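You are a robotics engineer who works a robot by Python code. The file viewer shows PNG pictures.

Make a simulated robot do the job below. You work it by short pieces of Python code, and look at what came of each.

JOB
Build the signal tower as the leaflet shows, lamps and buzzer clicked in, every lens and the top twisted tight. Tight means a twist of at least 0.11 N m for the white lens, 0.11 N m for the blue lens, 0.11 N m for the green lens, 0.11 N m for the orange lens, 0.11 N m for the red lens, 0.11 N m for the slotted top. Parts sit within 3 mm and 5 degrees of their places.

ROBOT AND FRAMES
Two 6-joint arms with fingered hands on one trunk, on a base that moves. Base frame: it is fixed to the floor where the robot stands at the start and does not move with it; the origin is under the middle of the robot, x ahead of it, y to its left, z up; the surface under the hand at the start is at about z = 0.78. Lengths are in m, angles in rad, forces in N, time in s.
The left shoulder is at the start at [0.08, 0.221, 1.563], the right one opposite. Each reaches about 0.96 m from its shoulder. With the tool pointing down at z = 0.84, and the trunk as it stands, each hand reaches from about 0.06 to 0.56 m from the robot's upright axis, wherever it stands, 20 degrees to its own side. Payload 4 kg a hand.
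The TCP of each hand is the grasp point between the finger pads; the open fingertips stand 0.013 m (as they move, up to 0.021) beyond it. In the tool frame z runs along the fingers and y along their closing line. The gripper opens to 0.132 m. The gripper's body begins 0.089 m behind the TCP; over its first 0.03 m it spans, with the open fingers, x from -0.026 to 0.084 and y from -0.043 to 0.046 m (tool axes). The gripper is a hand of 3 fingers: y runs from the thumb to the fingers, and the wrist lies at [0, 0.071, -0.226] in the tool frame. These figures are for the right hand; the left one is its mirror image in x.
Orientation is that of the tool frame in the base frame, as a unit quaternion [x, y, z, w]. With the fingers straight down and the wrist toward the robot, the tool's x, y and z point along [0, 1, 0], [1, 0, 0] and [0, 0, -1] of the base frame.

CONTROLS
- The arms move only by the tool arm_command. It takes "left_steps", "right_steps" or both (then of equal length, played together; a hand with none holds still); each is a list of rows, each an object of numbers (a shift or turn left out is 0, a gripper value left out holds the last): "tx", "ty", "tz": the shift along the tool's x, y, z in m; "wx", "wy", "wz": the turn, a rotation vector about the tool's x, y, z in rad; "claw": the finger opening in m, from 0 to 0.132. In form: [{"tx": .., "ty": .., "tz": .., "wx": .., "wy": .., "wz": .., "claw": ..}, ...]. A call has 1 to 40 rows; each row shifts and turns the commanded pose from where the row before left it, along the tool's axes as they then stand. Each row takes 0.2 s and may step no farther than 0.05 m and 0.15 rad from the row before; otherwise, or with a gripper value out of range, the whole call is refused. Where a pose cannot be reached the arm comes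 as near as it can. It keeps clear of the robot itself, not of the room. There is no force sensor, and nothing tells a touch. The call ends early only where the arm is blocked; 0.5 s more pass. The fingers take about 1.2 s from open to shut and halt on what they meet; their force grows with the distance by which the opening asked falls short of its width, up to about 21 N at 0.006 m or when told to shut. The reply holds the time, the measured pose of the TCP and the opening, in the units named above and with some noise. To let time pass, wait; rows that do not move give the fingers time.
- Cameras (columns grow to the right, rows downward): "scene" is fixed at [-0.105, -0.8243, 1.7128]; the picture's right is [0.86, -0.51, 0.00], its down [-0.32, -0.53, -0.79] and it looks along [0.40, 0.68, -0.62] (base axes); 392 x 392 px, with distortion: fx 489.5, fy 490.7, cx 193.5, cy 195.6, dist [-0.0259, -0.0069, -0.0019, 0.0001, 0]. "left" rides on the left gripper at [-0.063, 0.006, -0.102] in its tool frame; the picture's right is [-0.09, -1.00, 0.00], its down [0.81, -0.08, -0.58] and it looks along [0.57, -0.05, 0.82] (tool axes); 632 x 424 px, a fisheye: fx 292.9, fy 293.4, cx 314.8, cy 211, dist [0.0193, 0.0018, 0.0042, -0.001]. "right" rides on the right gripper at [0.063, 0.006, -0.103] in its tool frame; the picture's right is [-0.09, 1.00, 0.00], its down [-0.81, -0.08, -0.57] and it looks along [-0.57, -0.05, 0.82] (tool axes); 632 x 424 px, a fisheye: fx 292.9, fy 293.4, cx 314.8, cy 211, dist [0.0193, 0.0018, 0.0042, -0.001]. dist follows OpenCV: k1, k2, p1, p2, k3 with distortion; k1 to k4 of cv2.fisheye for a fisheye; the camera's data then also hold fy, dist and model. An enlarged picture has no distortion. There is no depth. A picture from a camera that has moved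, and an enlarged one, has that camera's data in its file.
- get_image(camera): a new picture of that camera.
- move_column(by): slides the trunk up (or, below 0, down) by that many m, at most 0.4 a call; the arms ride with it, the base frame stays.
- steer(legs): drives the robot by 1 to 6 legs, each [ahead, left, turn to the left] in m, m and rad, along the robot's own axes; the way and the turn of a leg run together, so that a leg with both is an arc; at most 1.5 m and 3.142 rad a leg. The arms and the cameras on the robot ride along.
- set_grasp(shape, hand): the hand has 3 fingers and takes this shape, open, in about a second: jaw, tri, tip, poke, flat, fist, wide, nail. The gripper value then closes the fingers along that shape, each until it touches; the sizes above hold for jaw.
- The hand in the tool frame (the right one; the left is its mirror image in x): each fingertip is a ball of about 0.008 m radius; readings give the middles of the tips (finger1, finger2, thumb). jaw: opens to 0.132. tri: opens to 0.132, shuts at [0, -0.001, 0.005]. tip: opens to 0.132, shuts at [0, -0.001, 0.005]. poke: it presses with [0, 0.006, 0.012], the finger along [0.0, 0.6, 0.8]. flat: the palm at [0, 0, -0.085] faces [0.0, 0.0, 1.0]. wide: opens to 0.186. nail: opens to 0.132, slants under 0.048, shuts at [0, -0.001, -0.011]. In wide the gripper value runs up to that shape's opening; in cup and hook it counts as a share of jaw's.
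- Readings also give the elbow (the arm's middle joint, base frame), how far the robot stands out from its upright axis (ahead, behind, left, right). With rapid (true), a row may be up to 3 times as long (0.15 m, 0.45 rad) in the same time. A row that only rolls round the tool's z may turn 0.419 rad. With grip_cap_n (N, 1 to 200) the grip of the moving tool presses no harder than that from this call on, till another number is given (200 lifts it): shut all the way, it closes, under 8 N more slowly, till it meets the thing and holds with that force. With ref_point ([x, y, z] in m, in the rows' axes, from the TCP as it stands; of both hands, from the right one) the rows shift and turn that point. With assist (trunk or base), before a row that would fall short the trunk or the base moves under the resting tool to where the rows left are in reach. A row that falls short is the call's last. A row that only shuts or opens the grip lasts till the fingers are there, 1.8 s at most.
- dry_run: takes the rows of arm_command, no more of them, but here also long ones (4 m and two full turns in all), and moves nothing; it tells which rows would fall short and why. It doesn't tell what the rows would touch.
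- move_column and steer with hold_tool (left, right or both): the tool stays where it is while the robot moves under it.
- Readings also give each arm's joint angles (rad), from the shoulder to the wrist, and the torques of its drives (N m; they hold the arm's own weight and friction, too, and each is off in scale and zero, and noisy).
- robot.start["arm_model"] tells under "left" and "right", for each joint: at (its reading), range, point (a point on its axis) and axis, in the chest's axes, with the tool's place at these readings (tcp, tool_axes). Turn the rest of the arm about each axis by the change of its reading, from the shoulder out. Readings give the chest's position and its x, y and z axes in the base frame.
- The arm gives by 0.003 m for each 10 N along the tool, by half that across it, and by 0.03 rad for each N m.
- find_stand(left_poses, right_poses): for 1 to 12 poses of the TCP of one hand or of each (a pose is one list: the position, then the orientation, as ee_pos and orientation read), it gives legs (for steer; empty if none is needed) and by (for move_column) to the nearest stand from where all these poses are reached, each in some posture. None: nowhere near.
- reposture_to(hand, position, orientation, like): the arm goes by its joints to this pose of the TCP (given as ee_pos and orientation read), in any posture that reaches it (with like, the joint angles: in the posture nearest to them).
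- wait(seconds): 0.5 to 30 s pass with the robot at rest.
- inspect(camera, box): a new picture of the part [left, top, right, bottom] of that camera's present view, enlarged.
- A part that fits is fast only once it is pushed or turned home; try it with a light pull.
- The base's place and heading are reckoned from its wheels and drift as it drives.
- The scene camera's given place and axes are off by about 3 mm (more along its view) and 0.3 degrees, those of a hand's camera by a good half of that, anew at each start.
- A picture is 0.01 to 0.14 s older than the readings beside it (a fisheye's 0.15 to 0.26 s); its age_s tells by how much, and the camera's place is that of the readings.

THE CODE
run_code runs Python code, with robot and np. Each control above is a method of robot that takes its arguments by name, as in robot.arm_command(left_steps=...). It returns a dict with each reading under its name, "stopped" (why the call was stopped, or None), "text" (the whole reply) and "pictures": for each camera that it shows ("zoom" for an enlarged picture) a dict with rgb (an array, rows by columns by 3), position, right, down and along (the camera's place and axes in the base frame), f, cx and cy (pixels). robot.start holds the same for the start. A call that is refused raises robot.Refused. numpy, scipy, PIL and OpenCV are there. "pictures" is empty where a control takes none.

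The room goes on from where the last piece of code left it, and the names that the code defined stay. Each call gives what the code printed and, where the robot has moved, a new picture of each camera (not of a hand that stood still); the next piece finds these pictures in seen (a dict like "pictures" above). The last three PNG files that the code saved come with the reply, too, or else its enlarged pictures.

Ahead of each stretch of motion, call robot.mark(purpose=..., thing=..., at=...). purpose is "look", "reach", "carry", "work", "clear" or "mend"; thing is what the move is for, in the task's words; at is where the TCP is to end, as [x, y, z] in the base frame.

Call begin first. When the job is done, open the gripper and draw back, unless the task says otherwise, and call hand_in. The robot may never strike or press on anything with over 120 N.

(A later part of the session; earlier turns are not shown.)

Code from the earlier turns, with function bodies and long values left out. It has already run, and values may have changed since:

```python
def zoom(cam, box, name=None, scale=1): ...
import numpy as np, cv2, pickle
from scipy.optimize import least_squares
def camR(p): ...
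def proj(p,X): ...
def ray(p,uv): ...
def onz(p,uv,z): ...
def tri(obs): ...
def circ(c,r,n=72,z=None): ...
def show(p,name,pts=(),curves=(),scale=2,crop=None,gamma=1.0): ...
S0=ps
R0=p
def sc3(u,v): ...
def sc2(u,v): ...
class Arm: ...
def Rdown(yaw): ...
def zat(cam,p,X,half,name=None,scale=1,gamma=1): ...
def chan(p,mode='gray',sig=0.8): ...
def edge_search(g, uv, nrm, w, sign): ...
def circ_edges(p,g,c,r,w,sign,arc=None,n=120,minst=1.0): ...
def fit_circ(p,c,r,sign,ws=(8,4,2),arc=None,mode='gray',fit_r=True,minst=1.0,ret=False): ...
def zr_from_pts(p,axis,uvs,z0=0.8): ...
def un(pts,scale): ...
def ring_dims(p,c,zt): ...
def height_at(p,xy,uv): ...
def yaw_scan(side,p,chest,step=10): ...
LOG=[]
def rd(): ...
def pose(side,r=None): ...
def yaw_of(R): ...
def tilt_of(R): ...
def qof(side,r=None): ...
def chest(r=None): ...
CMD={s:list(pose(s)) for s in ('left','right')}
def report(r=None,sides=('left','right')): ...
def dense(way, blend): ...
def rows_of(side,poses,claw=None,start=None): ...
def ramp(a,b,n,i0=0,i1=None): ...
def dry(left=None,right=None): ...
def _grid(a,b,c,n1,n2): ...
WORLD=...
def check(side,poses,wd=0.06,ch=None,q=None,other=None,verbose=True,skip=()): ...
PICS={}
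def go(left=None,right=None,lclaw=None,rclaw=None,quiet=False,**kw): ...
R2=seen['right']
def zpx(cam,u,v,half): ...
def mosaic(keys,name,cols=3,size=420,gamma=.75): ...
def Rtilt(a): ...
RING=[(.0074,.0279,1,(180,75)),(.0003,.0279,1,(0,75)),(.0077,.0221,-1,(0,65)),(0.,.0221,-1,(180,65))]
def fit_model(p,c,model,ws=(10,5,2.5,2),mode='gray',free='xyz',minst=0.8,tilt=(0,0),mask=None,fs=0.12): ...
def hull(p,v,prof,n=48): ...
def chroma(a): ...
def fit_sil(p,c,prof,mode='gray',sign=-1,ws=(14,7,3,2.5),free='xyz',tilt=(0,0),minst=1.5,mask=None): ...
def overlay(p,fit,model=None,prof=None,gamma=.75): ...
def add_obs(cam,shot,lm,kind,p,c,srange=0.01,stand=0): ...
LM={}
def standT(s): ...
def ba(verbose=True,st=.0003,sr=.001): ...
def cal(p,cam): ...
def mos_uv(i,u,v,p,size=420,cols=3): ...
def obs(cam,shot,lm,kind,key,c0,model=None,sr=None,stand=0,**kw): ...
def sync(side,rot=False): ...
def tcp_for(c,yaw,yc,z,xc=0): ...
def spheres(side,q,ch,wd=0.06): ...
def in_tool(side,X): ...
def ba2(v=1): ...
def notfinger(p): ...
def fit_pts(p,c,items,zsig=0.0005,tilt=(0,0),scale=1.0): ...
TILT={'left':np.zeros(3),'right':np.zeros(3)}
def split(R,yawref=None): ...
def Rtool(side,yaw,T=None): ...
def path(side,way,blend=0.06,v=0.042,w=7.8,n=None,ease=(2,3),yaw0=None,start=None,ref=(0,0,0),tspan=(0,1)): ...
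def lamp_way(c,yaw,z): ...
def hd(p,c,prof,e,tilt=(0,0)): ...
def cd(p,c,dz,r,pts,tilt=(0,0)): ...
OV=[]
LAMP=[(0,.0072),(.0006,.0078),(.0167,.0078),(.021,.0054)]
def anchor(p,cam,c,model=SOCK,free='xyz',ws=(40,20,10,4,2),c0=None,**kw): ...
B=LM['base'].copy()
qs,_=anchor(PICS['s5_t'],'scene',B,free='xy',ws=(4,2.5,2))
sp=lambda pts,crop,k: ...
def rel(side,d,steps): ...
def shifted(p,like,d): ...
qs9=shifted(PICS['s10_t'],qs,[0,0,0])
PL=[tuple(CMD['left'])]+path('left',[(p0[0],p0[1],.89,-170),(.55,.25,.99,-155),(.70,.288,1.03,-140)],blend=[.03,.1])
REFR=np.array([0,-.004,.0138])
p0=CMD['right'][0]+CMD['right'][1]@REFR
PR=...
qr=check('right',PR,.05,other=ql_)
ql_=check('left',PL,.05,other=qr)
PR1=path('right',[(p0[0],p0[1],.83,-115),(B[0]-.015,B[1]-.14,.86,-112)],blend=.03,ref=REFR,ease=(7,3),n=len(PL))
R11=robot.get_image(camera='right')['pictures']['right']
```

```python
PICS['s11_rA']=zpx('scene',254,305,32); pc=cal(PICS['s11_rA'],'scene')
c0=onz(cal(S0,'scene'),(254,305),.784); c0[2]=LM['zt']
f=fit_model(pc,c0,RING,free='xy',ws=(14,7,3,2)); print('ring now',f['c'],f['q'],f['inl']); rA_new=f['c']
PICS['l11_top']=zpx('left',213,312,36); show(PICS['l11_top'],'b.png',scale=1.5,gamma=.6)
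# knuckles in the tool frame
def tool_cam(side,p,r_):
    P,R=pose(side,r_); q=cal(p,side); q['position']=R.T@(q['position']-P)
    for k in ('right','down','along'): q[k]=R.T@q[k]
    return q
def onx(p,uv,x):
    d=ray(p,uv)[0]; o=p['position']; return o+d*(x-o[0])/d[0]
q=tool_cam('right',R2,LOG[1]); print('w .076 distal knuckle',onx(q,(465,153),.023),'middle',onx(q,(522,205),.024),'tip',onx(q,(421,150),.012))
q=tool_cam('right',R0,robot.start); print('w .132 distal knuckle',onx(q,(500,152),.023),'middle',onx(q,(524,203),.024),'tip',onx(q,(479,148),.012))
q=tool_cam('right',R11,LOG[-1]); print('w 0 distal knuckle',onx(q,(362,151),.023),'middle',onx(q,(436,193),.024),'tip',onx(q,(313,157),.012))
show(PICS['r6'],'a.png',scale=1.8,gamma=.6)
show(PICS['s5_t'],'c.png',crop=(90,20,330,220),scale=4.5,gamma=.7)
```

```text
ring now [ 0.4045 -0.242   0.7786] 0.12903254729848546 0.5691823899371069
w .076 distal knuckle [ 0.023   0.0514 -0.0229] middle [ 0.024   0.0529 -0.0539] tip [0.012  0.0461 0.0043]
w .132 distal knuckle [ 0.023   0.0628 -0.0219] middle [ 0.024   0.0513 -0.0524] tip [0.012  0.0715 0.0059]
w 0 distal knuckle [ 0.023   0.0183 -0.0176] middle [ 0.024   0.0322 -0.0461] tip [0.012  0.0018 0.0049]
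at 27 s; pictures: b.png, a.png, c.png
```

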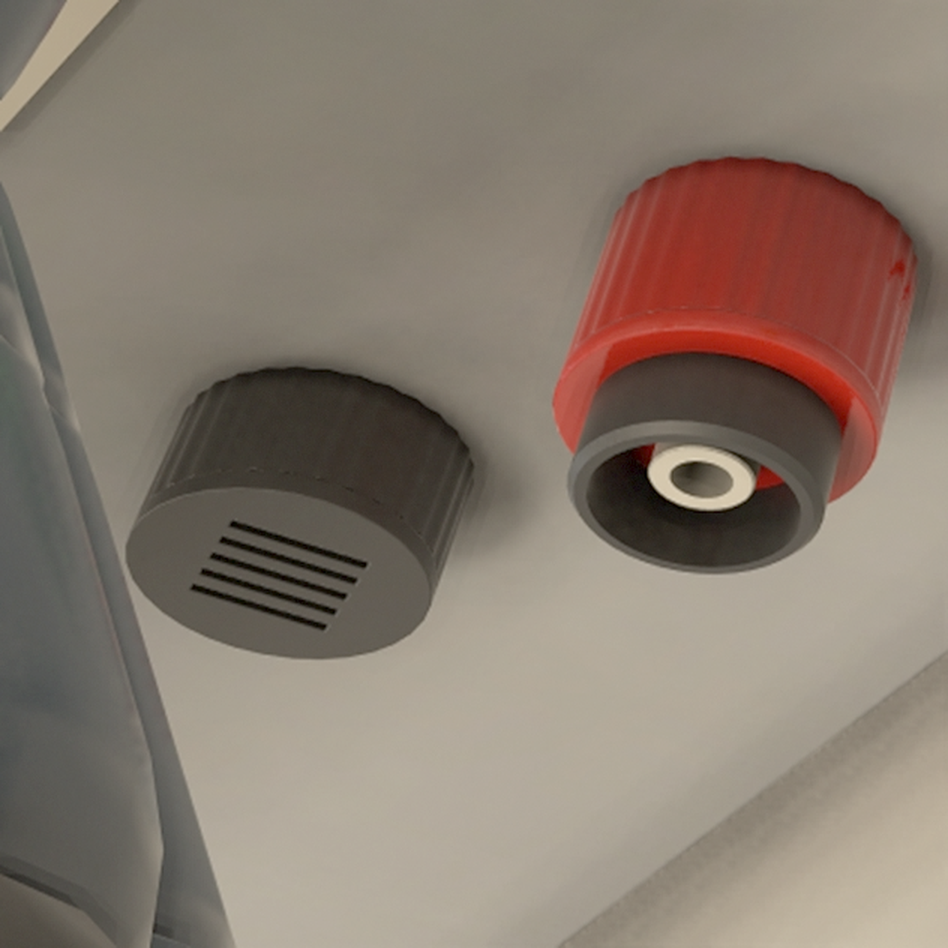

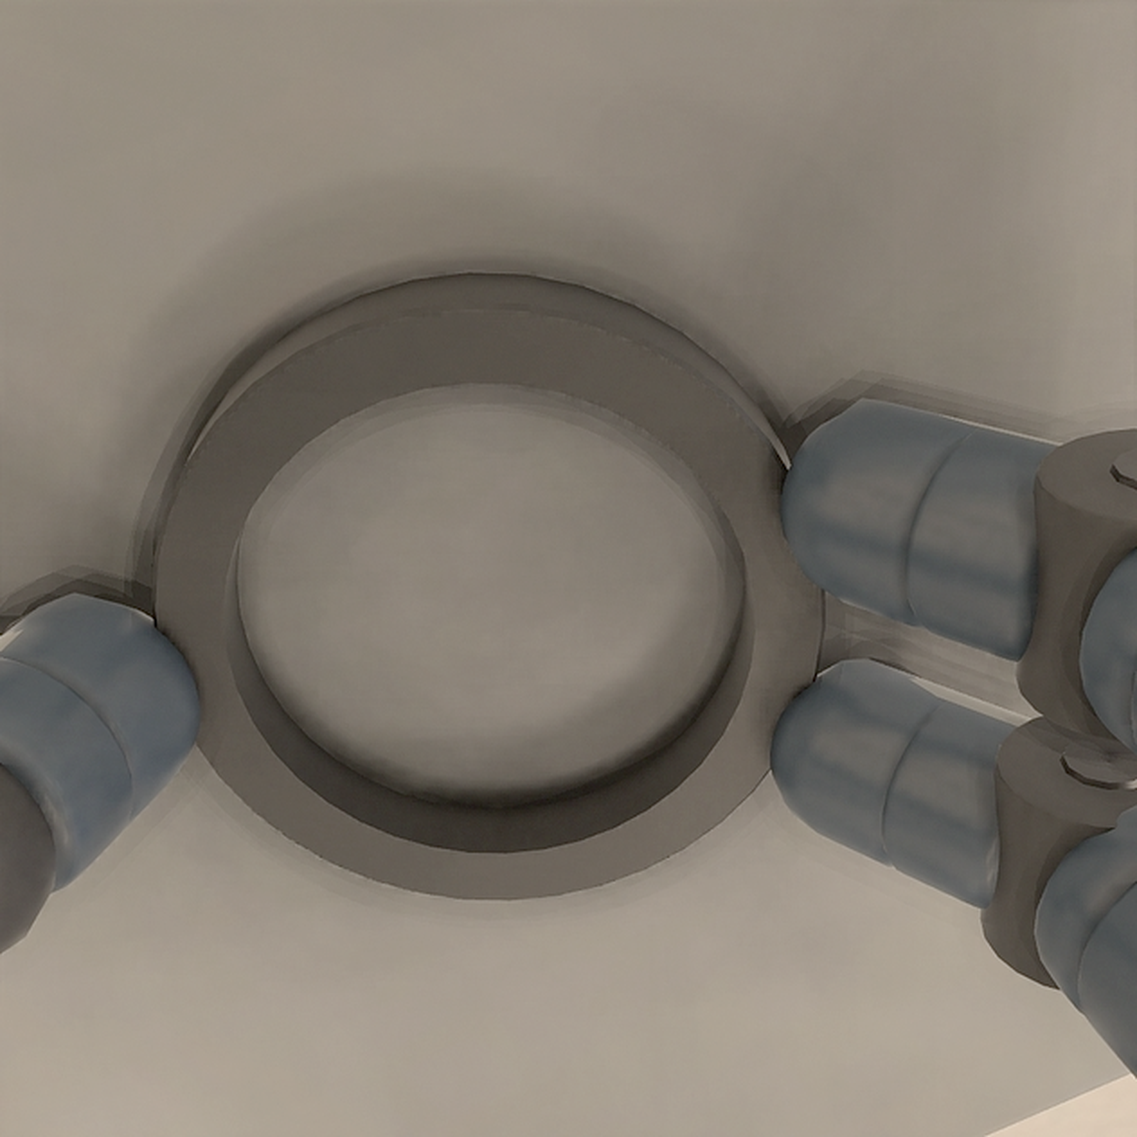

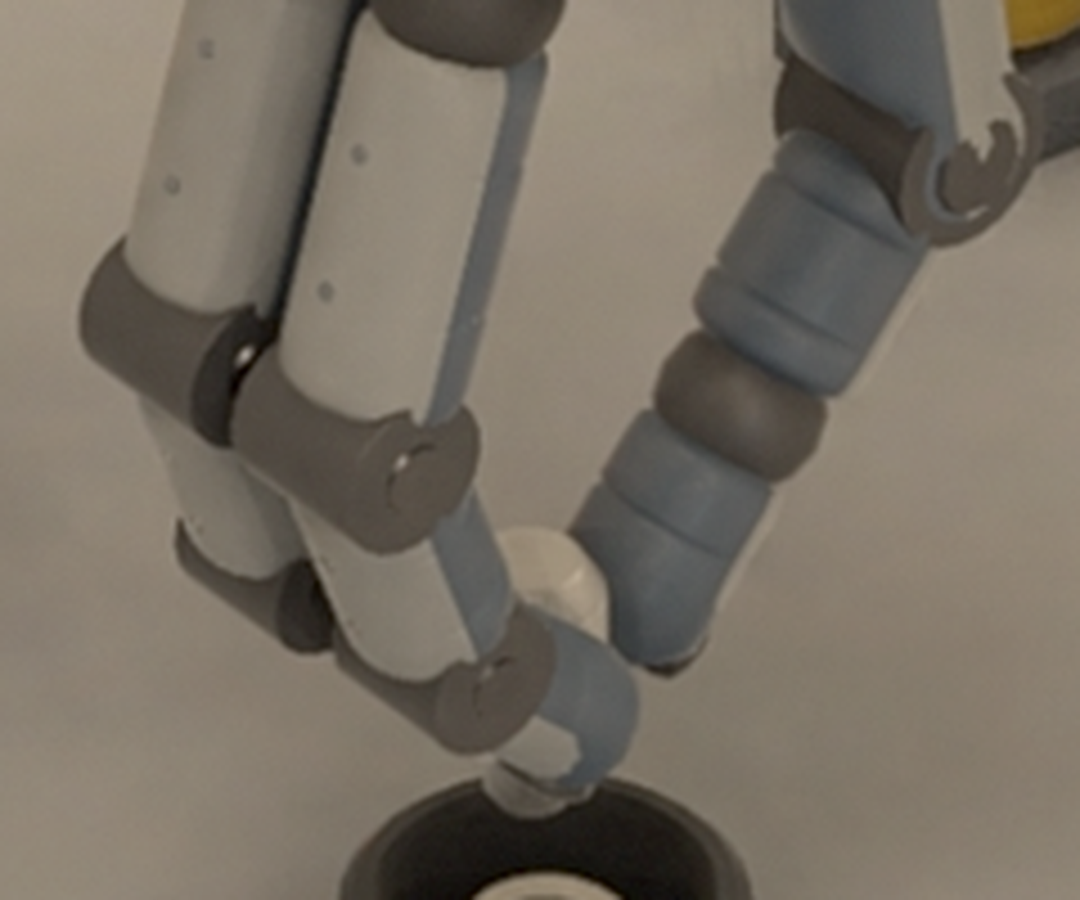

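```python
TILT['right']=np.array([np.radians(-2.0),0,0])
REFR=np.array([0,.0004,.0045])
c=rA_new
PR=path('right',[(c[0],c[1],.83,-115),(c[0],c[1],.7927-.0045,-115)],blend=.04,ref=REFR,ease=(2,5))
print(np.array([p for p,R in PR])); qr=check('right',PR,.064)
robot.mark(purpose='mend',thing='first ring (it slipped out): grip it anew',at=list(map(float,PR[-1][0])))
r=go(None,PR,rclaw=ramp(0,.064,len(PR),0,4),grip_cap_n=5)
PICS['r12']=zpx('right',317,172,100); show(PICS['r12'],'a.png',scale=1.5,gamma=.6)
f=fit_model(cal(PICS['r12'],'right'),c,RING,ws=(20,10,4,2)); print(f['c'],f['q'],in_tool('right',f['c']))
```

```text
[[ 0.4218 -0.0433  0.8721]
 [ 0.4194 -0.0707  0.8669]
 [ 0.4163 -0.1072  0.86  ]
 [ 0.4131 -0.1438  0.853 ]
 [ 0.41   -0.1804  0.8461]
 [ 0.4071 -0.2131  0.8391]
 [ 0.4053 -0.2344  0.8248]
 [ 0.4047 -0.2411  0.8076]
 [ 0.4047 -0.2415  0.7964]
 [ 0.4047 -0.2415  0.7927]]
right: n=10 ikerr 0.0000 margin 0.789 (5, 6) maxdq 0.12 qend [ 0.25 -0.08  1.27  0.72 -1.15  1.46] {}
t 29.9 stopped None chest [0.0028, 0.0009, 1.5623] base [-0.0035, -0.0006, 0.004]
 right: p [ 0.4049 -0.2397  0.795 ] yaw -114.8 tilt [-0.61 -1.16] w 0.0631 | meas-cmd mm [0.2 1.8 2.3] rot deg [ 0.66 -0.23  0.15]
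    tips [[0.0119, 0.0393, 0.0051], [-0.0108, 0.0397, 0.0046], [0.0006, -0.041, 0.0047]] q [ 0.26  -0.091  1.278  0.733 -1.166  1.45 ] tq [ 0.73  4.48  5.73  0.18  0.03 -0.15]
[ 0.404  -0.2429  0.7784] 0.05495449230109167 [0.0005 0.0028 0.0167]
at 30 s; pictures: scene, right, a.png
```

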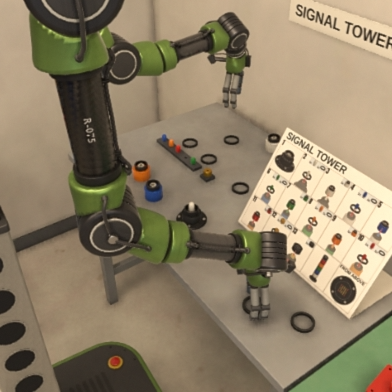

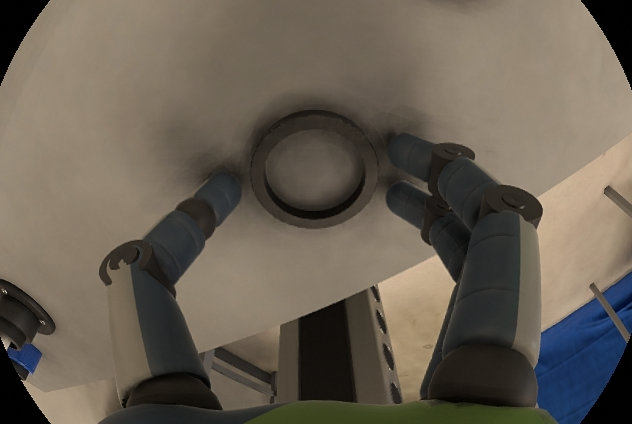

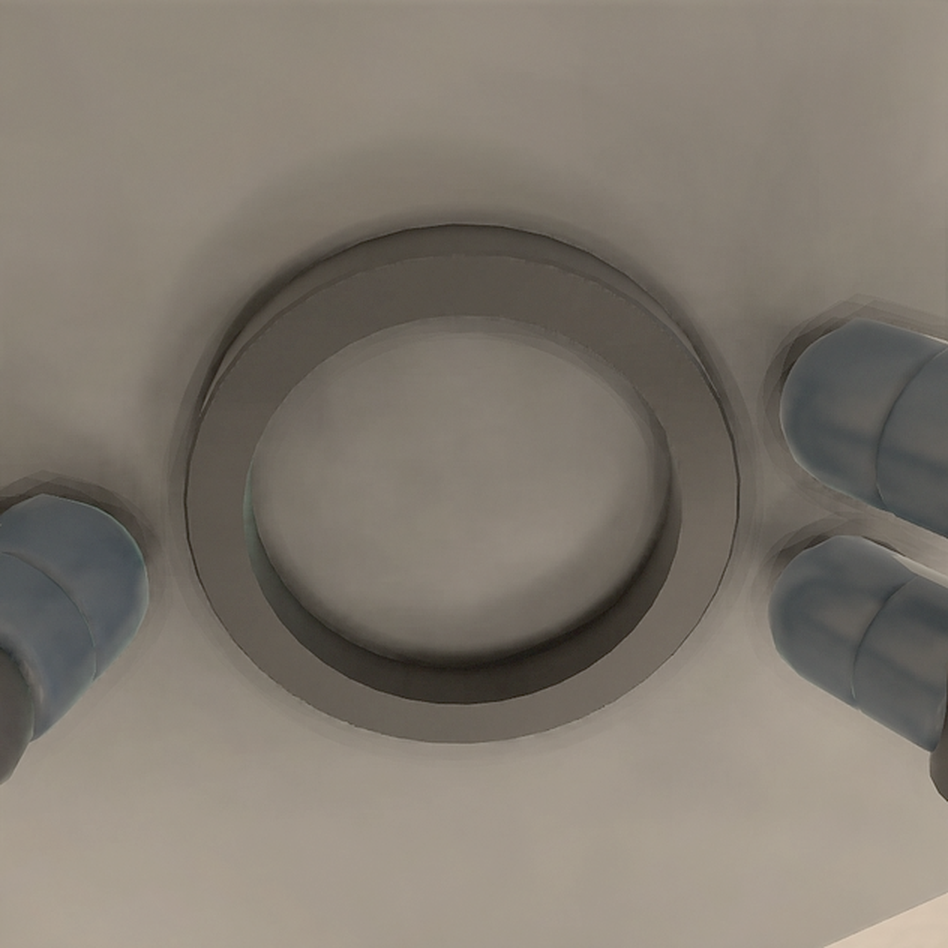

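```python
robot.mark(purpose='mend',thing='first ring: grip it lightly',at=list(map(float,CMD['right'][0])))
r=go(None,[tuple(CMD['right'])],rclaw=[0.0],grip_cap_n=5)
PICS['r13']=zpx('right',317,172,100); show(PICS['r13'],'a.png',scale=1.5,gamma=.6)
f=fit_model(cal(PICS['r13'],'right'),c,RING,ws=(25,12,4,2)); print(f['c'],f['q'],in_tool('right',f['c']))
```

```text
t 31.5 stopped None chest [0.0038, -0.0006, 1.5629] base [-0.0035, -0.0006, 0.004]
 right: p [ 0.4056 -0.2397  0.7951] yaw -114.8 tilt [-0.58 -1.04] w 0.049 | meas-cmd mm [0.9 1.8 2.4] rot deg [ 0.77 -0.26  0.18]
    tips [[0.0118, 0.0272, 0.0052], [-0.0121, 0.027, 0.0059], [-0.0013, -0.0407, 0.0045]] q [ 0.26  -0.091  1.276  0.737 -1.168  1.449] tq [ 1.13  3.99  6.1  -0.33  0.27 -0.15]
[ 0.4063 -0.2367  0.7785] 0.1114190290947871 [-0.0006 -0.0033  0.0165]
at 32 s; pictures: scene, right, a.png
```

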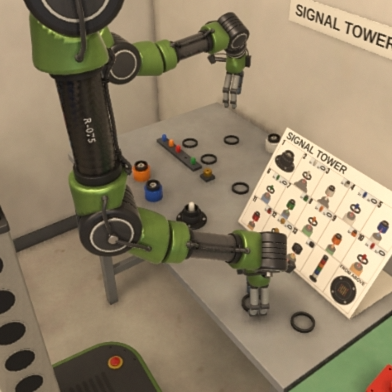

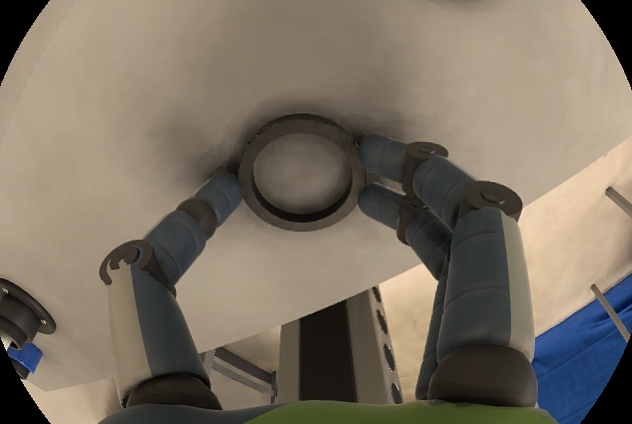

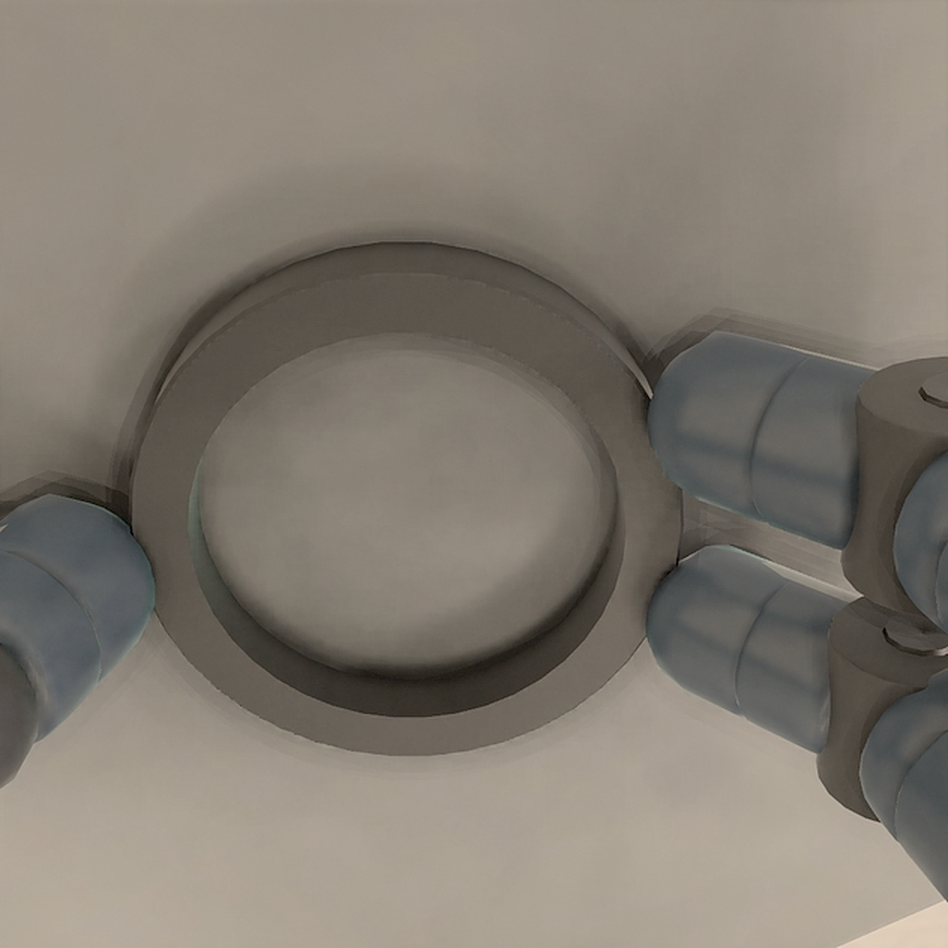

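```python
PR=rel('right',[0,0,.026],[(0,0,.08),(0,0,.2),(0,0,.42),(0,0,.72),(0,0,1)])
robot.mark(purpose='carry',thing='first ring',at=[float(B[0]),float(B[1]),.823])
r=go(None,PR)
PICS['r14']=zpx('right',317,172,100); show(PICS['r14'],'a.png',scale=1.5,gamma=.6)
```

```text
t 33.2 stopped None chest [0.0039, 0.0, 1.5636] base [-0.0035, -0.0006, 0.004]
 right: p [ 0.4039 -0.2406  0.8195] yaw -114.8 tilt [-0.79 -1.47] w 0.0442 | meas-cmd mm [-0.8  0.9  0.8] rot deg [ 0.35 -0.05  0.18]
    tips [[0.0121, 0.0249, 0.0054], [-0.0119, 0.0253, 0.0048], [0.0001, -0.0358, 0.0038]] q [ 0.258 -0.124  1.389  0.707 -1.225  1.511] tq [ 1.26  4.67  8.46  0.61 -0.1  -0.1 ]
at 33 s; pictures: scene, right, a.png
```

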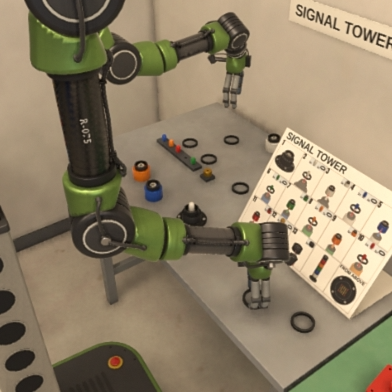

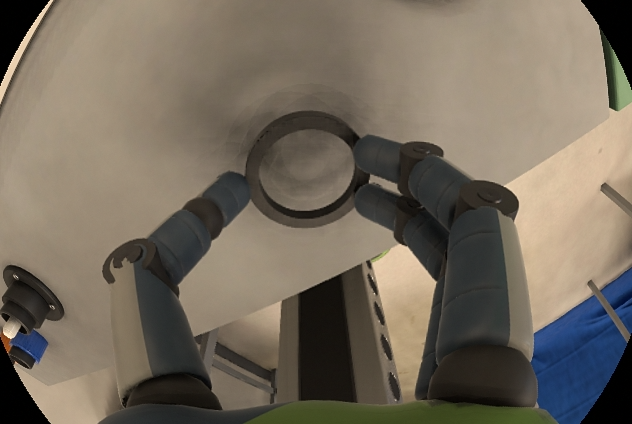

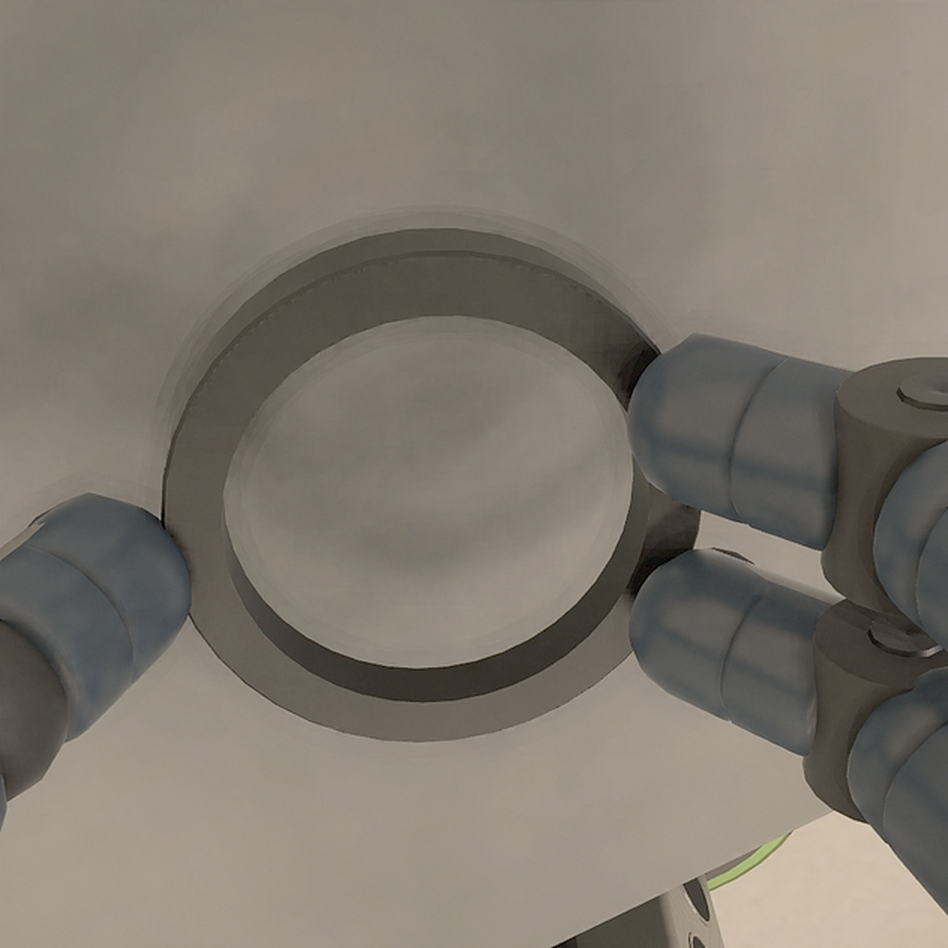

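```python
p14=cal(PICS['r14'],'right'); P_,R_=pose('right')
c0=onz(p14,un([(430,508)],1.5),P_[2]-.011)-[0,0,.0077]
m=lambda e:(e[:,0]<410)&~((e[:,0]<135)&(e[:,1]>330))
f=fit_model(p14,c0,RING,free='xyzab',tilt=R_[:2,1]*.06,ws=(20,10,5,3,2),mask=m); print(f['c'],np.degrees(f['tilt'])@R_[:2,:2],f['q'],f['n'],f['inl'],in_tool('right',f['c']))
PICS['r14b']=zpx('right',317,172,100); print(np.abs(PICS['r14b']['rgb'].astype(int)-PICS['r14']['rgb']).mean(), robot.get_image(camera='right')['text'])
PICS['s14']=zpx('scene',256,297,32)
mosaic([overlay(p14,f,RING),'s14'],'a.png',cols=2,size=800,gamma=.6)
```

```text
[ 0.4045 -0.2386  0.8018] [0.5805 5.8364] 0.033118115527214914 210 0.9761904761904762 [-0.0002 -0.0026  0.0176]
1.3951448419056776 taken
at 33 s; pictures: a.png
```

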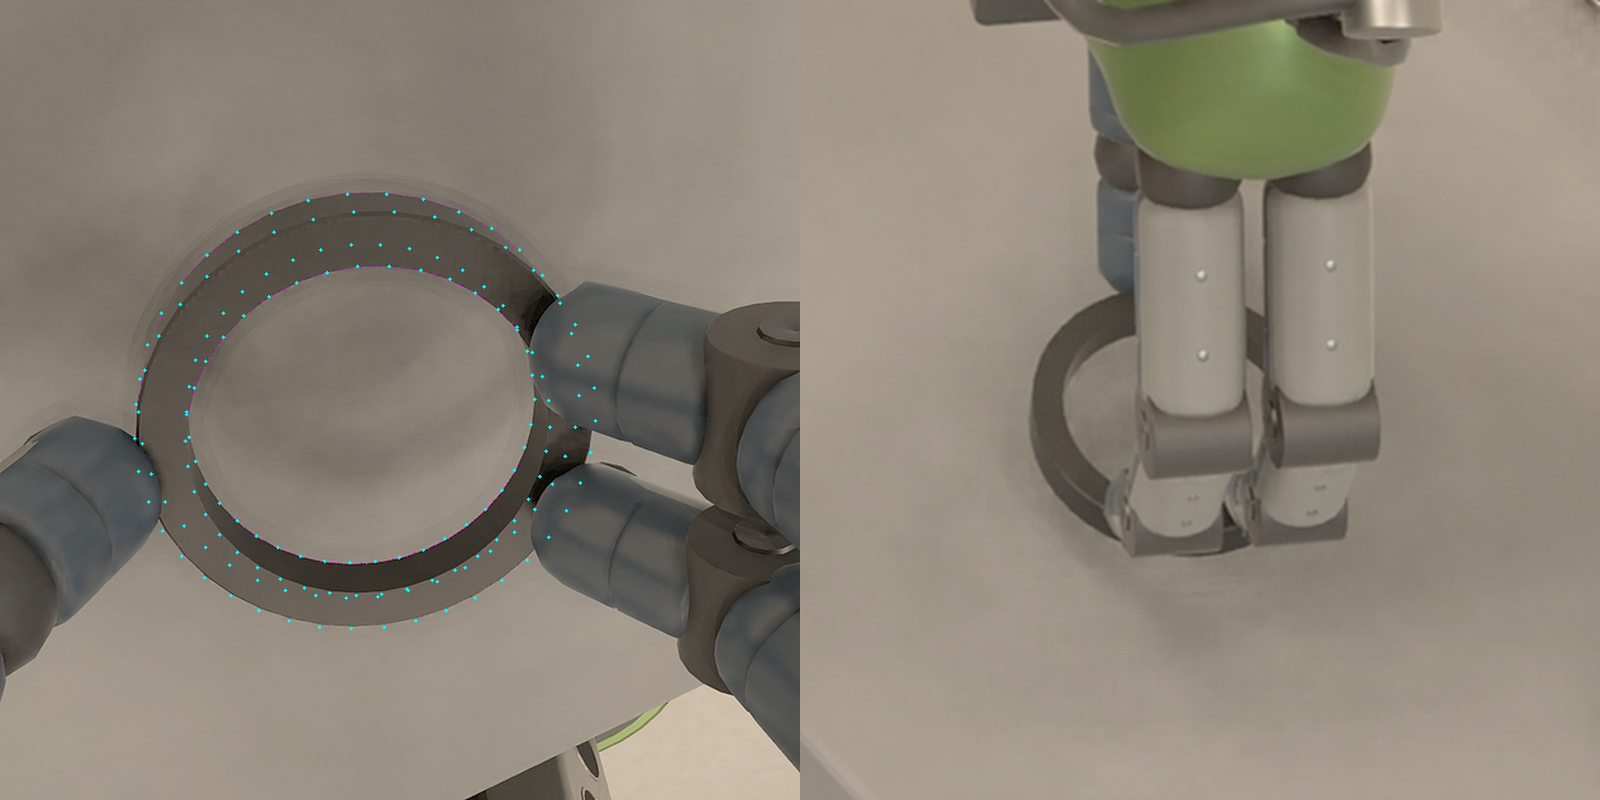

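```python
REFR=np.array([-.0002,-.0030,.0172])
TILT['right']=np.array([np.radians(-7.6),np.radians(0),0])
p0=CMD['right'][0]+CMD['right'][1]@REFR
PR=path('right',[(B[0]-.01,B[1]-.15,.805,-112),(B[0]-.005,B[1]-.075,.856,-110),(B[0],B[1],.856,-110),(B[0],B[1],.831,-110)],blend=[.04,.03,.012],ref=REFR,ease=(3,4),v=.036,tspan=(0,.6))
print(np.array([p+R@REFR for p,R in PR])); qr=check('right',PR,.05)
robot.mark(purpose='carry',thing='first ring',at=list(map(float,PR[-1][0])))
r=go(None,PR)
PICS['r15']=zpx('right',312,160,95); show(PICS['r15'],'a.png',scale=1.5,gamma=.6)
```

```text
[[ 0.4062 -0.2337  0.8015]
 [ 0.4081 -0.2172  0.8018]
 [ 0.4114 -0.1897  0.8023]
 [ 0.4153 -0.1567  0.8029]
 [ 0.4192 -0.1236  0.8035]
 [ 0.4231 -0.0906  0.8041]
 [ 0.4268 -0.0577  0.8065]
 [ 0.4297 -0.0263  0.8167]
 [ 0.4318  0.002   0.834 ]
 [ 0.4337  0.0309  0.8502]
 [ 0.4359  0.0634  0.856 ]
 [ 0.4378  0.0924  0.856 ]
 [ 0.4389  0.109   0.8476]
 [ 0.4389  0.1093  0.8352]
 [ 0.4389  0.1093  0.831 ]]
right: n=15 ikerr 0.0000 margin 0.536 (6, 12) maxdq 0.12 qend [-0.71  0.27  1.03  0.37 -0.82  2.44] {'tower': (-0.005, 'finger', 14)}
t 36.8 stopped None chest [0.0042, 0.0015, 1.563] base [-0.0035, -0.0006, 0.004]
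 right: p [0.4397 0.1107 0.8487] yaw -110.0 tilt [-2.39 -7.01] w 0.0446 | meas-cmd mm [0.8 2.1 0.3] rot deg [ 0.12 -0.19  0.05]
    tips [[0.0121, 0.0249, 0.0054], [-0.0119, 0.0253, 0.0048], [0.0001, -0.0358, 0.0038]] q [-0.709  0.248  1.058  0.365 -0.829  2.442] tq [ 0.53 11.33  8.36  0.41  0.38 -0.11]
at 37 s; pictures: scene, right, a.png
```

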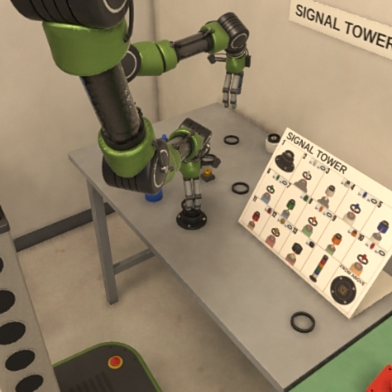

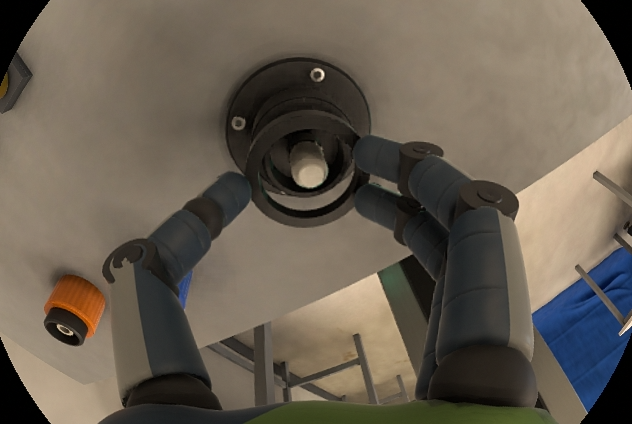

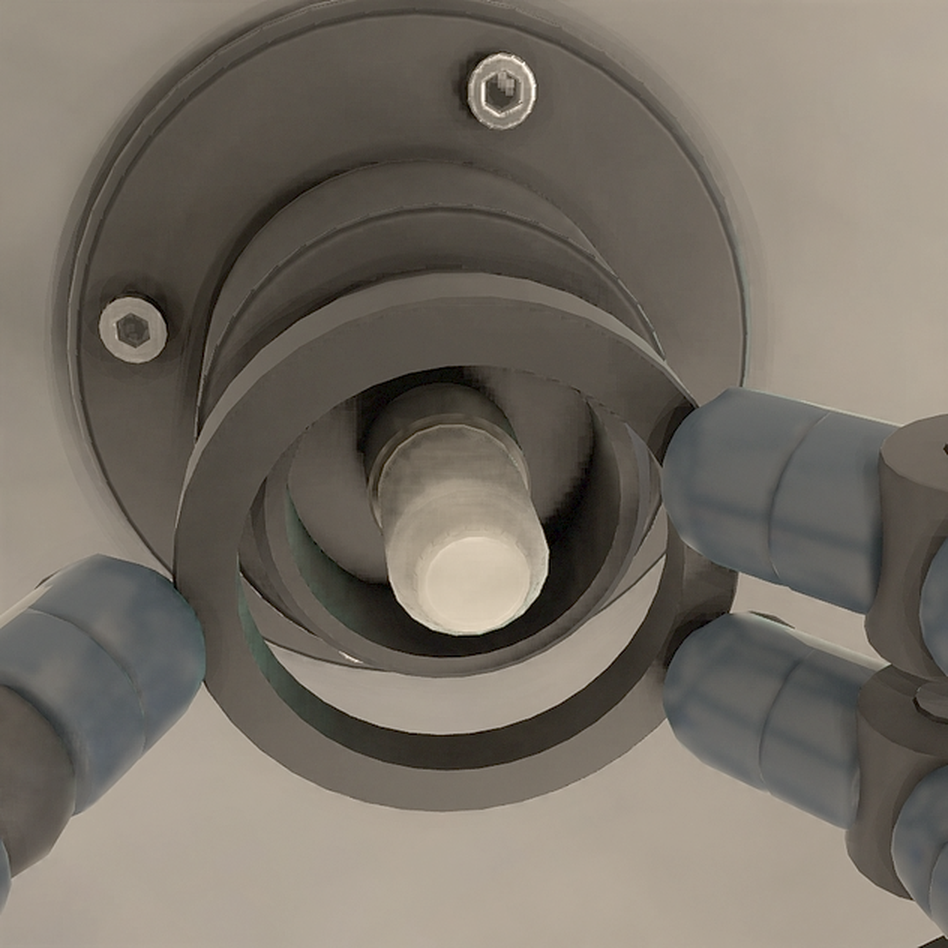

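```python
def fit_zr(p,c,dz,r,sign,arc,ws=(6,3,2),mode='sqrt',minst=.3):
    g=chan(p,mode)
    for w in ws:
        e=circ_edges(p,g,[c[0],c[1],c[2]+dz],r,w,sign,arc,minst=minst)
        def f(v):
            X=onz(p,e,c[2]+v[0]); return (np.hypot(X[:,0]-c[0],X[:,1]-c[1])-v[1])*1000
        s=least_squares(f,[dz,r],x_scale=1e-3,loss='cauchy',f_scale=.08); dz,r=s.x
    return s.x,round(np.median(np.abs(s.fun)),3),len(e)
for key,cam,ws in (('r0_base','right',(10,5,2)),('r1_base','right',(10,5,2))):
    q,_=anchor(PICS[key],cam,B,free='xy',ws=ws)
    print('neck inner',fit_zr(q,B,.005,.0177,1,None),'flange sil near',fit_zr(q,B,-.040,.0445,1,(0,85)),'flange far',fit_zr(q,B,-.035,.0445,1,(180,85)))
    print(fit_circ(q,B,.0054,1,ws=(4,2)))
q15=cal(PICS['r15'],'right')
fr=fit_model(q15,B+[0,0,.012],[(.0074,.0279,1,(180,60)),(.0077,.0221,-1,(0,60)),(0.,.0221,-1,(180,35)),(.0077,.0221,1,(180,60))],free='xyzab',ws=(20,10,5,3,2),mode='sqrt',minst=.3,mask=lambda e:(e[:,0]<430))
print('ring',fr['c']-B,np.degrees(fr['tilt']),fr['q'],fr['n'],fr['inl'])
# the same from the earlier clean view, carried over in camera axes
Rc14,Rc15=camR(p14),camR(q15); c14=Rc15@Rc14.T@(f['c']-p14['position'])+q15['position']; ax=Rc15@Rc14.T@Rtilt(f['tilt'])[:,2]
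print('ring from r14',c14-B,np.degrees(ax[:2]))
BM=[(-.040,.0445,1,(0,80)),(.005,.0177,1,(180,70)),(.0035,.0215,1,(180,35))]
fb=fit_model(q15,B,BM,free='xyz',ws=(20,10,5,3,2),mode='sqrt',minst=.3); print('base',fb['c']-B,fb['q'],fb['n'],fb['inl'])
fb2=fit_model(q15,B,BM[1:],free='xy',ws=(20,10,5,3,2),mode='sqrt',minst=.3); print('base, z fixed',fb2['c']-B,fb2['q'],fb2['n'],fb2['inl'])
fl=fit_sil(q15,B,LAMP,free='xy',ws=(25,12,5,3)); print('lamp',fl['c']-B,fl['q'],fl['inl'])
mosaic([overlay(q15,fr,RING),overlay(q15,fb,BM)],'a.png',cols=2,size=800,gamma=.6)
```

```text
anchor right [-0.67 -0.45  0.  ] q 0.054 n 160 inl 1.00
neck inner (array([0.005 , 0.0179]), np.float64(0.048), 120) flange sil near (array([-0.0396,  0.0448]), np.float64(0.057), 85) flange far (array([-0.0341,  0.0437]), np.float64(0.045), 120)
(array([0.4389, 0.1094, 0.8189]), np.float64(0.005364837963048255), 0.0030622044577136368, 120)
anchor right [0.42 0.68 0.  ] q 0.054 n 158 inl 1.00
neck inner (array([0.005 , 0.0179]), np.float64(0.047), 116) flange sil near (array([-0.0394,  0.045 ]), np.float64(0.031), 81) flange far (array([-0.0342,  0.0437]), np.float64(0.003), 119)
(array([0.4389, 0.1094, 0.8189]), np.float64(0.0053643873621882655), 0.0009863577072172745, 120)
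ring [-0.0033  0.001   0.009 ] [ 2.2455 -1.8308] 0.07231887094927454 240 0.9958333333333333
ring from r14 [-0.0007  0.0007  0.0141] [ 0.3144 -0.1518]
base [ 0.0002 -0.0006  0.0015] 0.10085937761270328 213 0.9953051643192489
base, z fixed [-0.0007 -0.0004  0.    ] 0.09720714141647768 150 1.0
lamp [ 0.0001 -0.0006  0.    ] 0.6255107064403944 0.82
at 37 s; pictures: a.png
```

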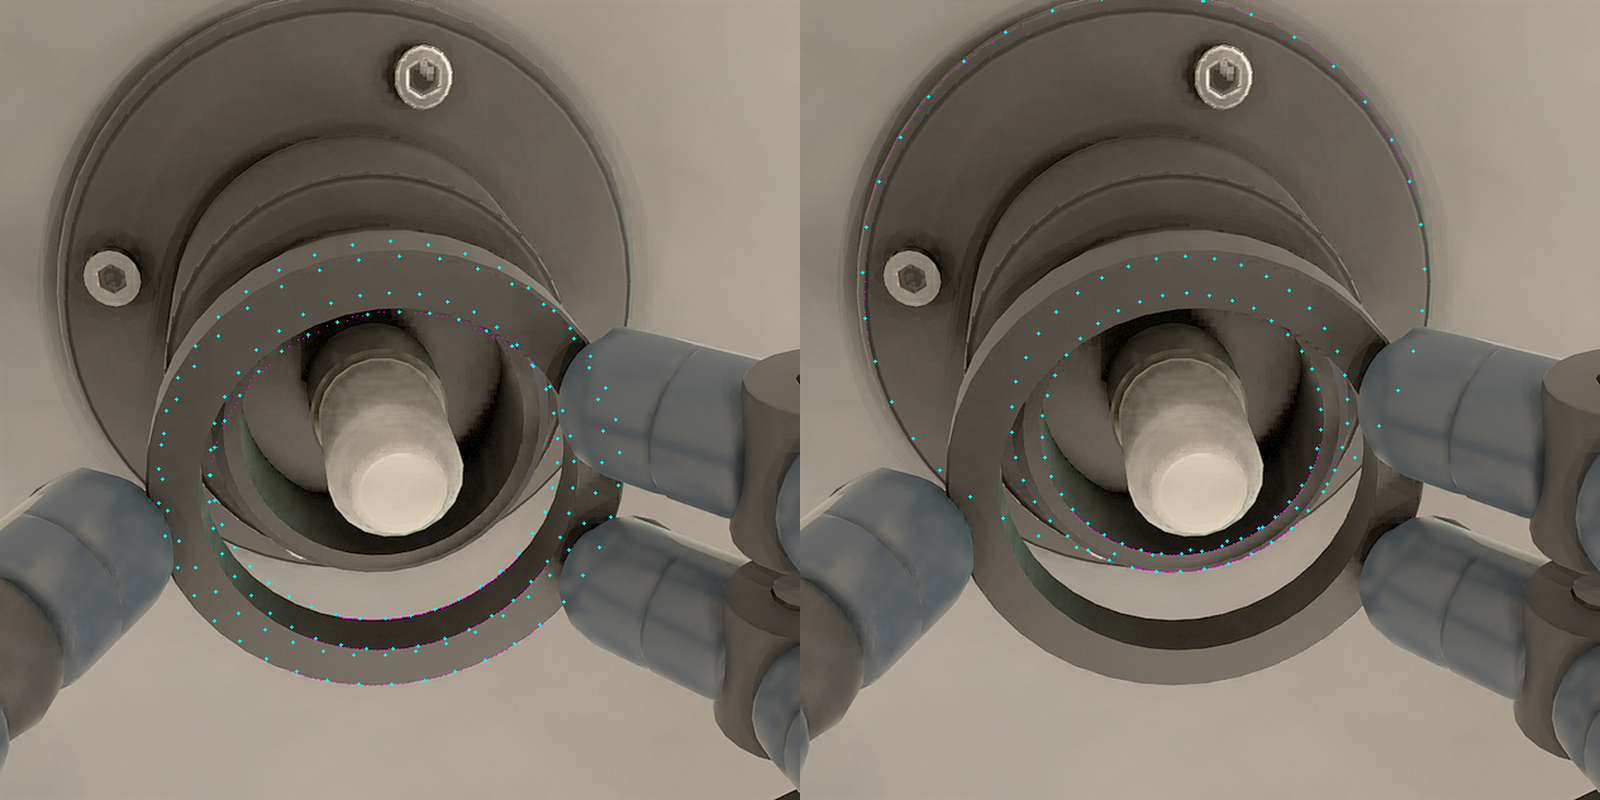

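```python
PR=rel('right',[.0006,-.00125,-.0205],[(.7,.7,.08),(1,1,.25),(1,1,.45),(1,1,.68),(1,1,.88),(1,1,1)])
robot.mark(purpose='carry',thing='first ring: onto the base\'s neck',at=list(map(float,PR[-1][0])))
r=go(None,PR)
PICS['r16']=zpx('right',312,160,95); PICS['s16']=zat('scene',S0,B,32); mosaic(['r16','s16'],'a.png',cols=2,size=800,gamma=.6)
```

```text
t 38.4 stopped None chest [0.0044, 0.0015, 1.563] base [-0.0035, -0.0006, 0.004]
 right: p [0.4391 0.1088 0.8284] yaw -110.1 tilt [-2.4 -7. ] w 0.0446 | meas-cmd mm [-0.4  1.4  0.5] rot deg [ 0.11 -0.2  -0.07]
    tips [[0.0121, 0.0249, 0.0054], [-0.0119, 0.0253, 0.0048], [0.0001, -0.0358, 0.0038]] q [-0.707  0.276  0.953  0.394 -0.757  2.402] tq [-0.13 12.82  7.71  0.45  0.29 -0.02]
at 38 s; pictures: scene, right, a.png
```

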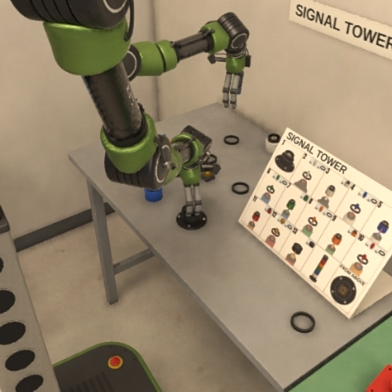

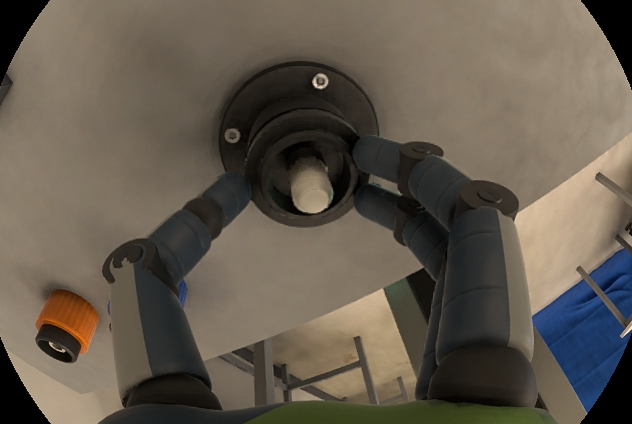

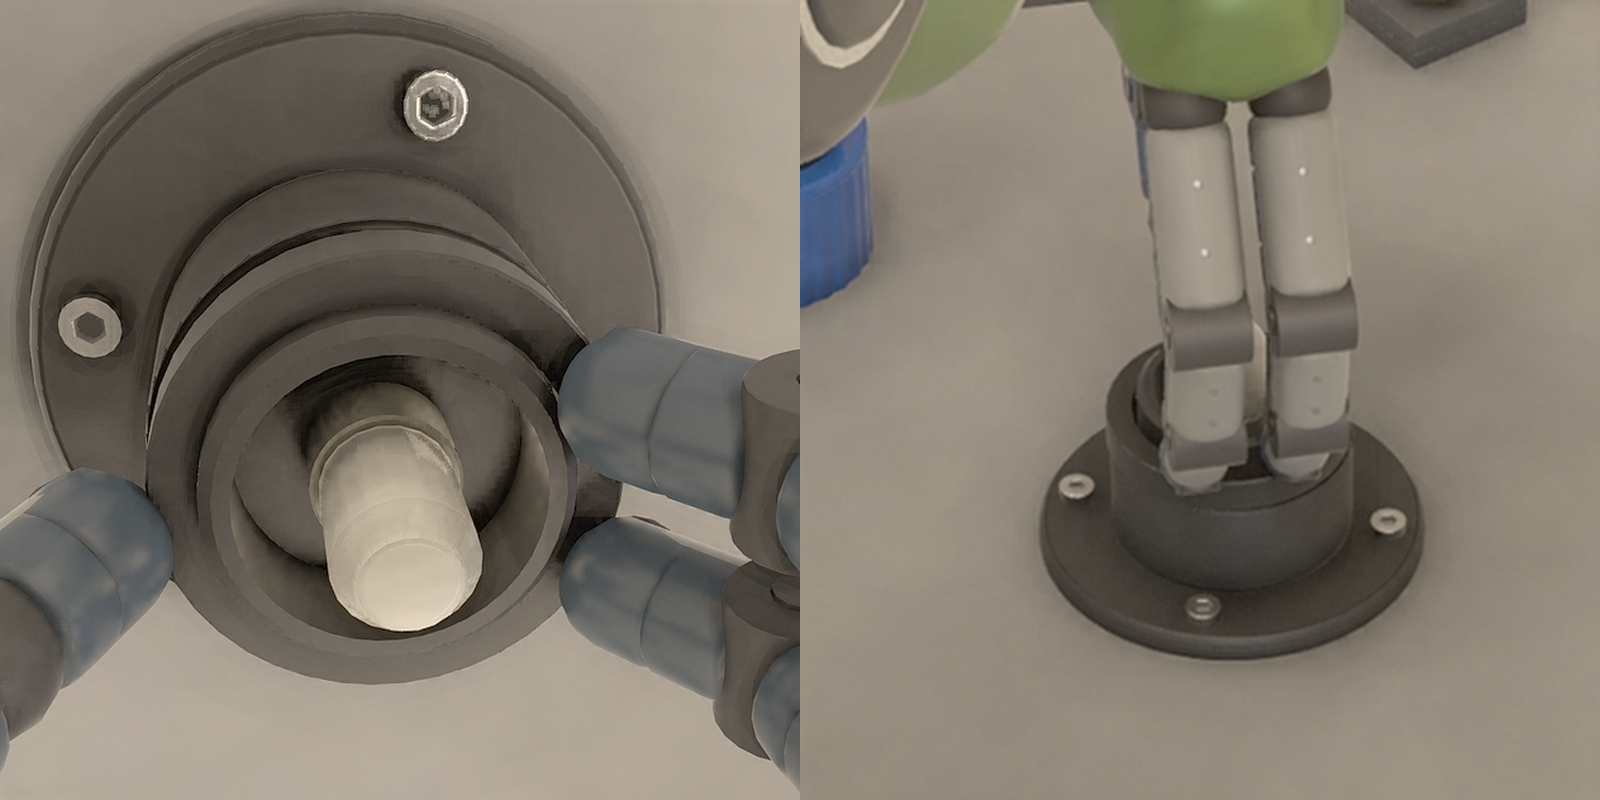

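```python
TILT['right']=np.zeros(3); p0=CMD['right'][0]; c=LM['rB']
PR=[tuple(CMD['right'])]+path('right',[(p0[0],p0[1],.895,-110),(c[0]-.01,c[1]+.1,.885,-120),(c[0],c[1],.86,-125)],blend=[.035,.05],tspan=(.1,.6))
qr=check('right',PR,.07)
robot.mark(purpose='clear',thing='first ring: let go, on to the next ring',at=list(map(float,PR[-1][0])))
r=go(None,PR,rclaw=[.066]+[None]*(len(PR)-1))
PICS['s17']=zat('scene',S0,B,32)
L17=robot.get_image(camera='left')['pictures']['left']
PICS['l17_green']=zpx('left',279,245,35); PICS['l17_r3']=zpx('left',436,70,35); PICS['l17_base']=zpx('left',85,68,40); PICS['l17_buz']=zpx('left',228,38,35);PICS['l17_r2']=zpx('left',322,22,40)
obs('left',11,'green','lens','l17_green',LM['green'],ws=(20,10,4,2),sr=.008); obs('left',11,'red','lens','l11_top',onz(PICS['l11_top'],un([(702,478)],1.5),.825),ws=(10,4,2),sr=.008)
obs('left',11,'r3','ring','l17_r3',LM['r3'],ws=(30,15,8,4,2),sr=.008); obs('left',11,'r2','ring','l17_r2',LM['r2'],ws=(30,15,8,4,2),sr=.008)
PICS['r17_rB']=zpx('right',315,125,60); obs('right',17,'rB','ring','r17_rB',LM['rB'],ws=(30,15,8,4,2),sr=.006)
ba2(); 
pt=cal(PICS['l11_top'],'left')
for h in (.024,.028,.032):
    X=onz(pt,un([(278,573)],1.5),LM['zt']+h); print(h,X,zr_from_pts(pt,X,un([(126,550),(430,597),(310,658),(250,485)],1.5),.81),zr_from_pts(pt,X,un([(300,367),(474,465),(195,400),(410,397)],1.5),.78))
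for k in ('green','red','white','r3','rB','base'): print(k,LM[k])
mosaic(OV+['s17','l17_base','l17_buz'],'a.png',cols=4,size=400,gamma=.65); OV=[]
```

```text
right: n=16 ikerr 0.0000 margin 0.535 (6, 2) maxdq 0.18 qend [ 0.47  0.07  1.3   0.71 -1.32  1.55] {'tower': (0.004, 'finger', 0)}
t 43.0 stopped None chest [0.0046, 0.0004, 1.562] base [-0.0035, -0.0006, 0.004]
 right: p [ 0.4726 -0.3376  0.8586] yaw -124.8 tilt [0.03 0.11] w 0.0657 | meas-cmd mm [ 1.   3.3 -1.4] rot deg [ 0.11 -0.03  0.2 ]
    tips [[0.0126, 0.0413, 0.0045], [-0.0115, 0.0414, 0.0055], [0.0001, -0.0417, 0.0044]] q [ 0.469  0.07   1.299  0.721 -1.325  1.543] tq [ 0.41  9.5   7.4   0.6  -0.12 -0.03]
l17_green green [0.8242 0.0857 0.8195] q 0.053 n 154 inl 1.00
l11_top red [ 0.872  -0.1147  0.8182] q 0.003 n 158 inl 0.99
l17_r3 r3 [0.7848 0.408  0.7791] q 0.081 n 241 inl 1.00
l17_r2 r2 [0.6511 0.3464 0.7767] q 0.091 n 102 inl 1.00
r17_rB rB [ 0.4719 -0.3413  0.7796] q 0.060 n 229 inl 1.00
cost 34.7 zt 0.7785 +- 1.44
scene [-1.1  4.4  1.   2.  -3.3  6.4] +- [2.  2.  2.3 1.1 1.4 1.7]
left [-0.8  0.8 -1.8  2.   1.1 -0.3] +- [0.8 1.  1.3 1.7 1.6 1.4]
right [ 0.2  0.3  1.3 -2.9  3.   2. ] +- [0.7 0.9 1.2 1.6 1.8 1.7]
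{'base': (np.float64(0.0404), np.float64(-0.77)), 'lamp': (np.float64(0.014), np.float64(-0.85)), 'lens': (np.float64(0.0466), np.float64(0.62)), 'ring': (np.float64(-0.0), np.float64(-0.5))} {}
0.024 [ 0.8441 -0.219   0.8025] (array([0.8026, 0.0279]), np.float64(0.46986674153888863)) (array([0.7772, 0.0277]), np.float64(0.6641295863665658))
0.028 [ 0.8418 -0.2123  0.8065] (array([0.8066, 0.0276]), np.float64(0.4641694773291384)) (array([0.7815, 0.0274]), np.float64(0.6560768004787374))
0.032 [ 0.8395 -0.2057  0.8105] (array([0.8106, 0.0273]), np.float64(0.45847219262864014)) (array([0.7858, 0.027 ]), np.float64(0.6480240213611356))
green [0.8198 0.0899 0.8251]
red [ 0.8656 -0.1054  0.8251]
white [0.8777 0.2873 0.8251]
r3 [0.7836 0.4095 0.7785]
rB [ 0.4706 -0.3408  0.7785]
base [0.4389 0.1094 0.8189]
at 43 s; pictures: scene, right, a.png
```

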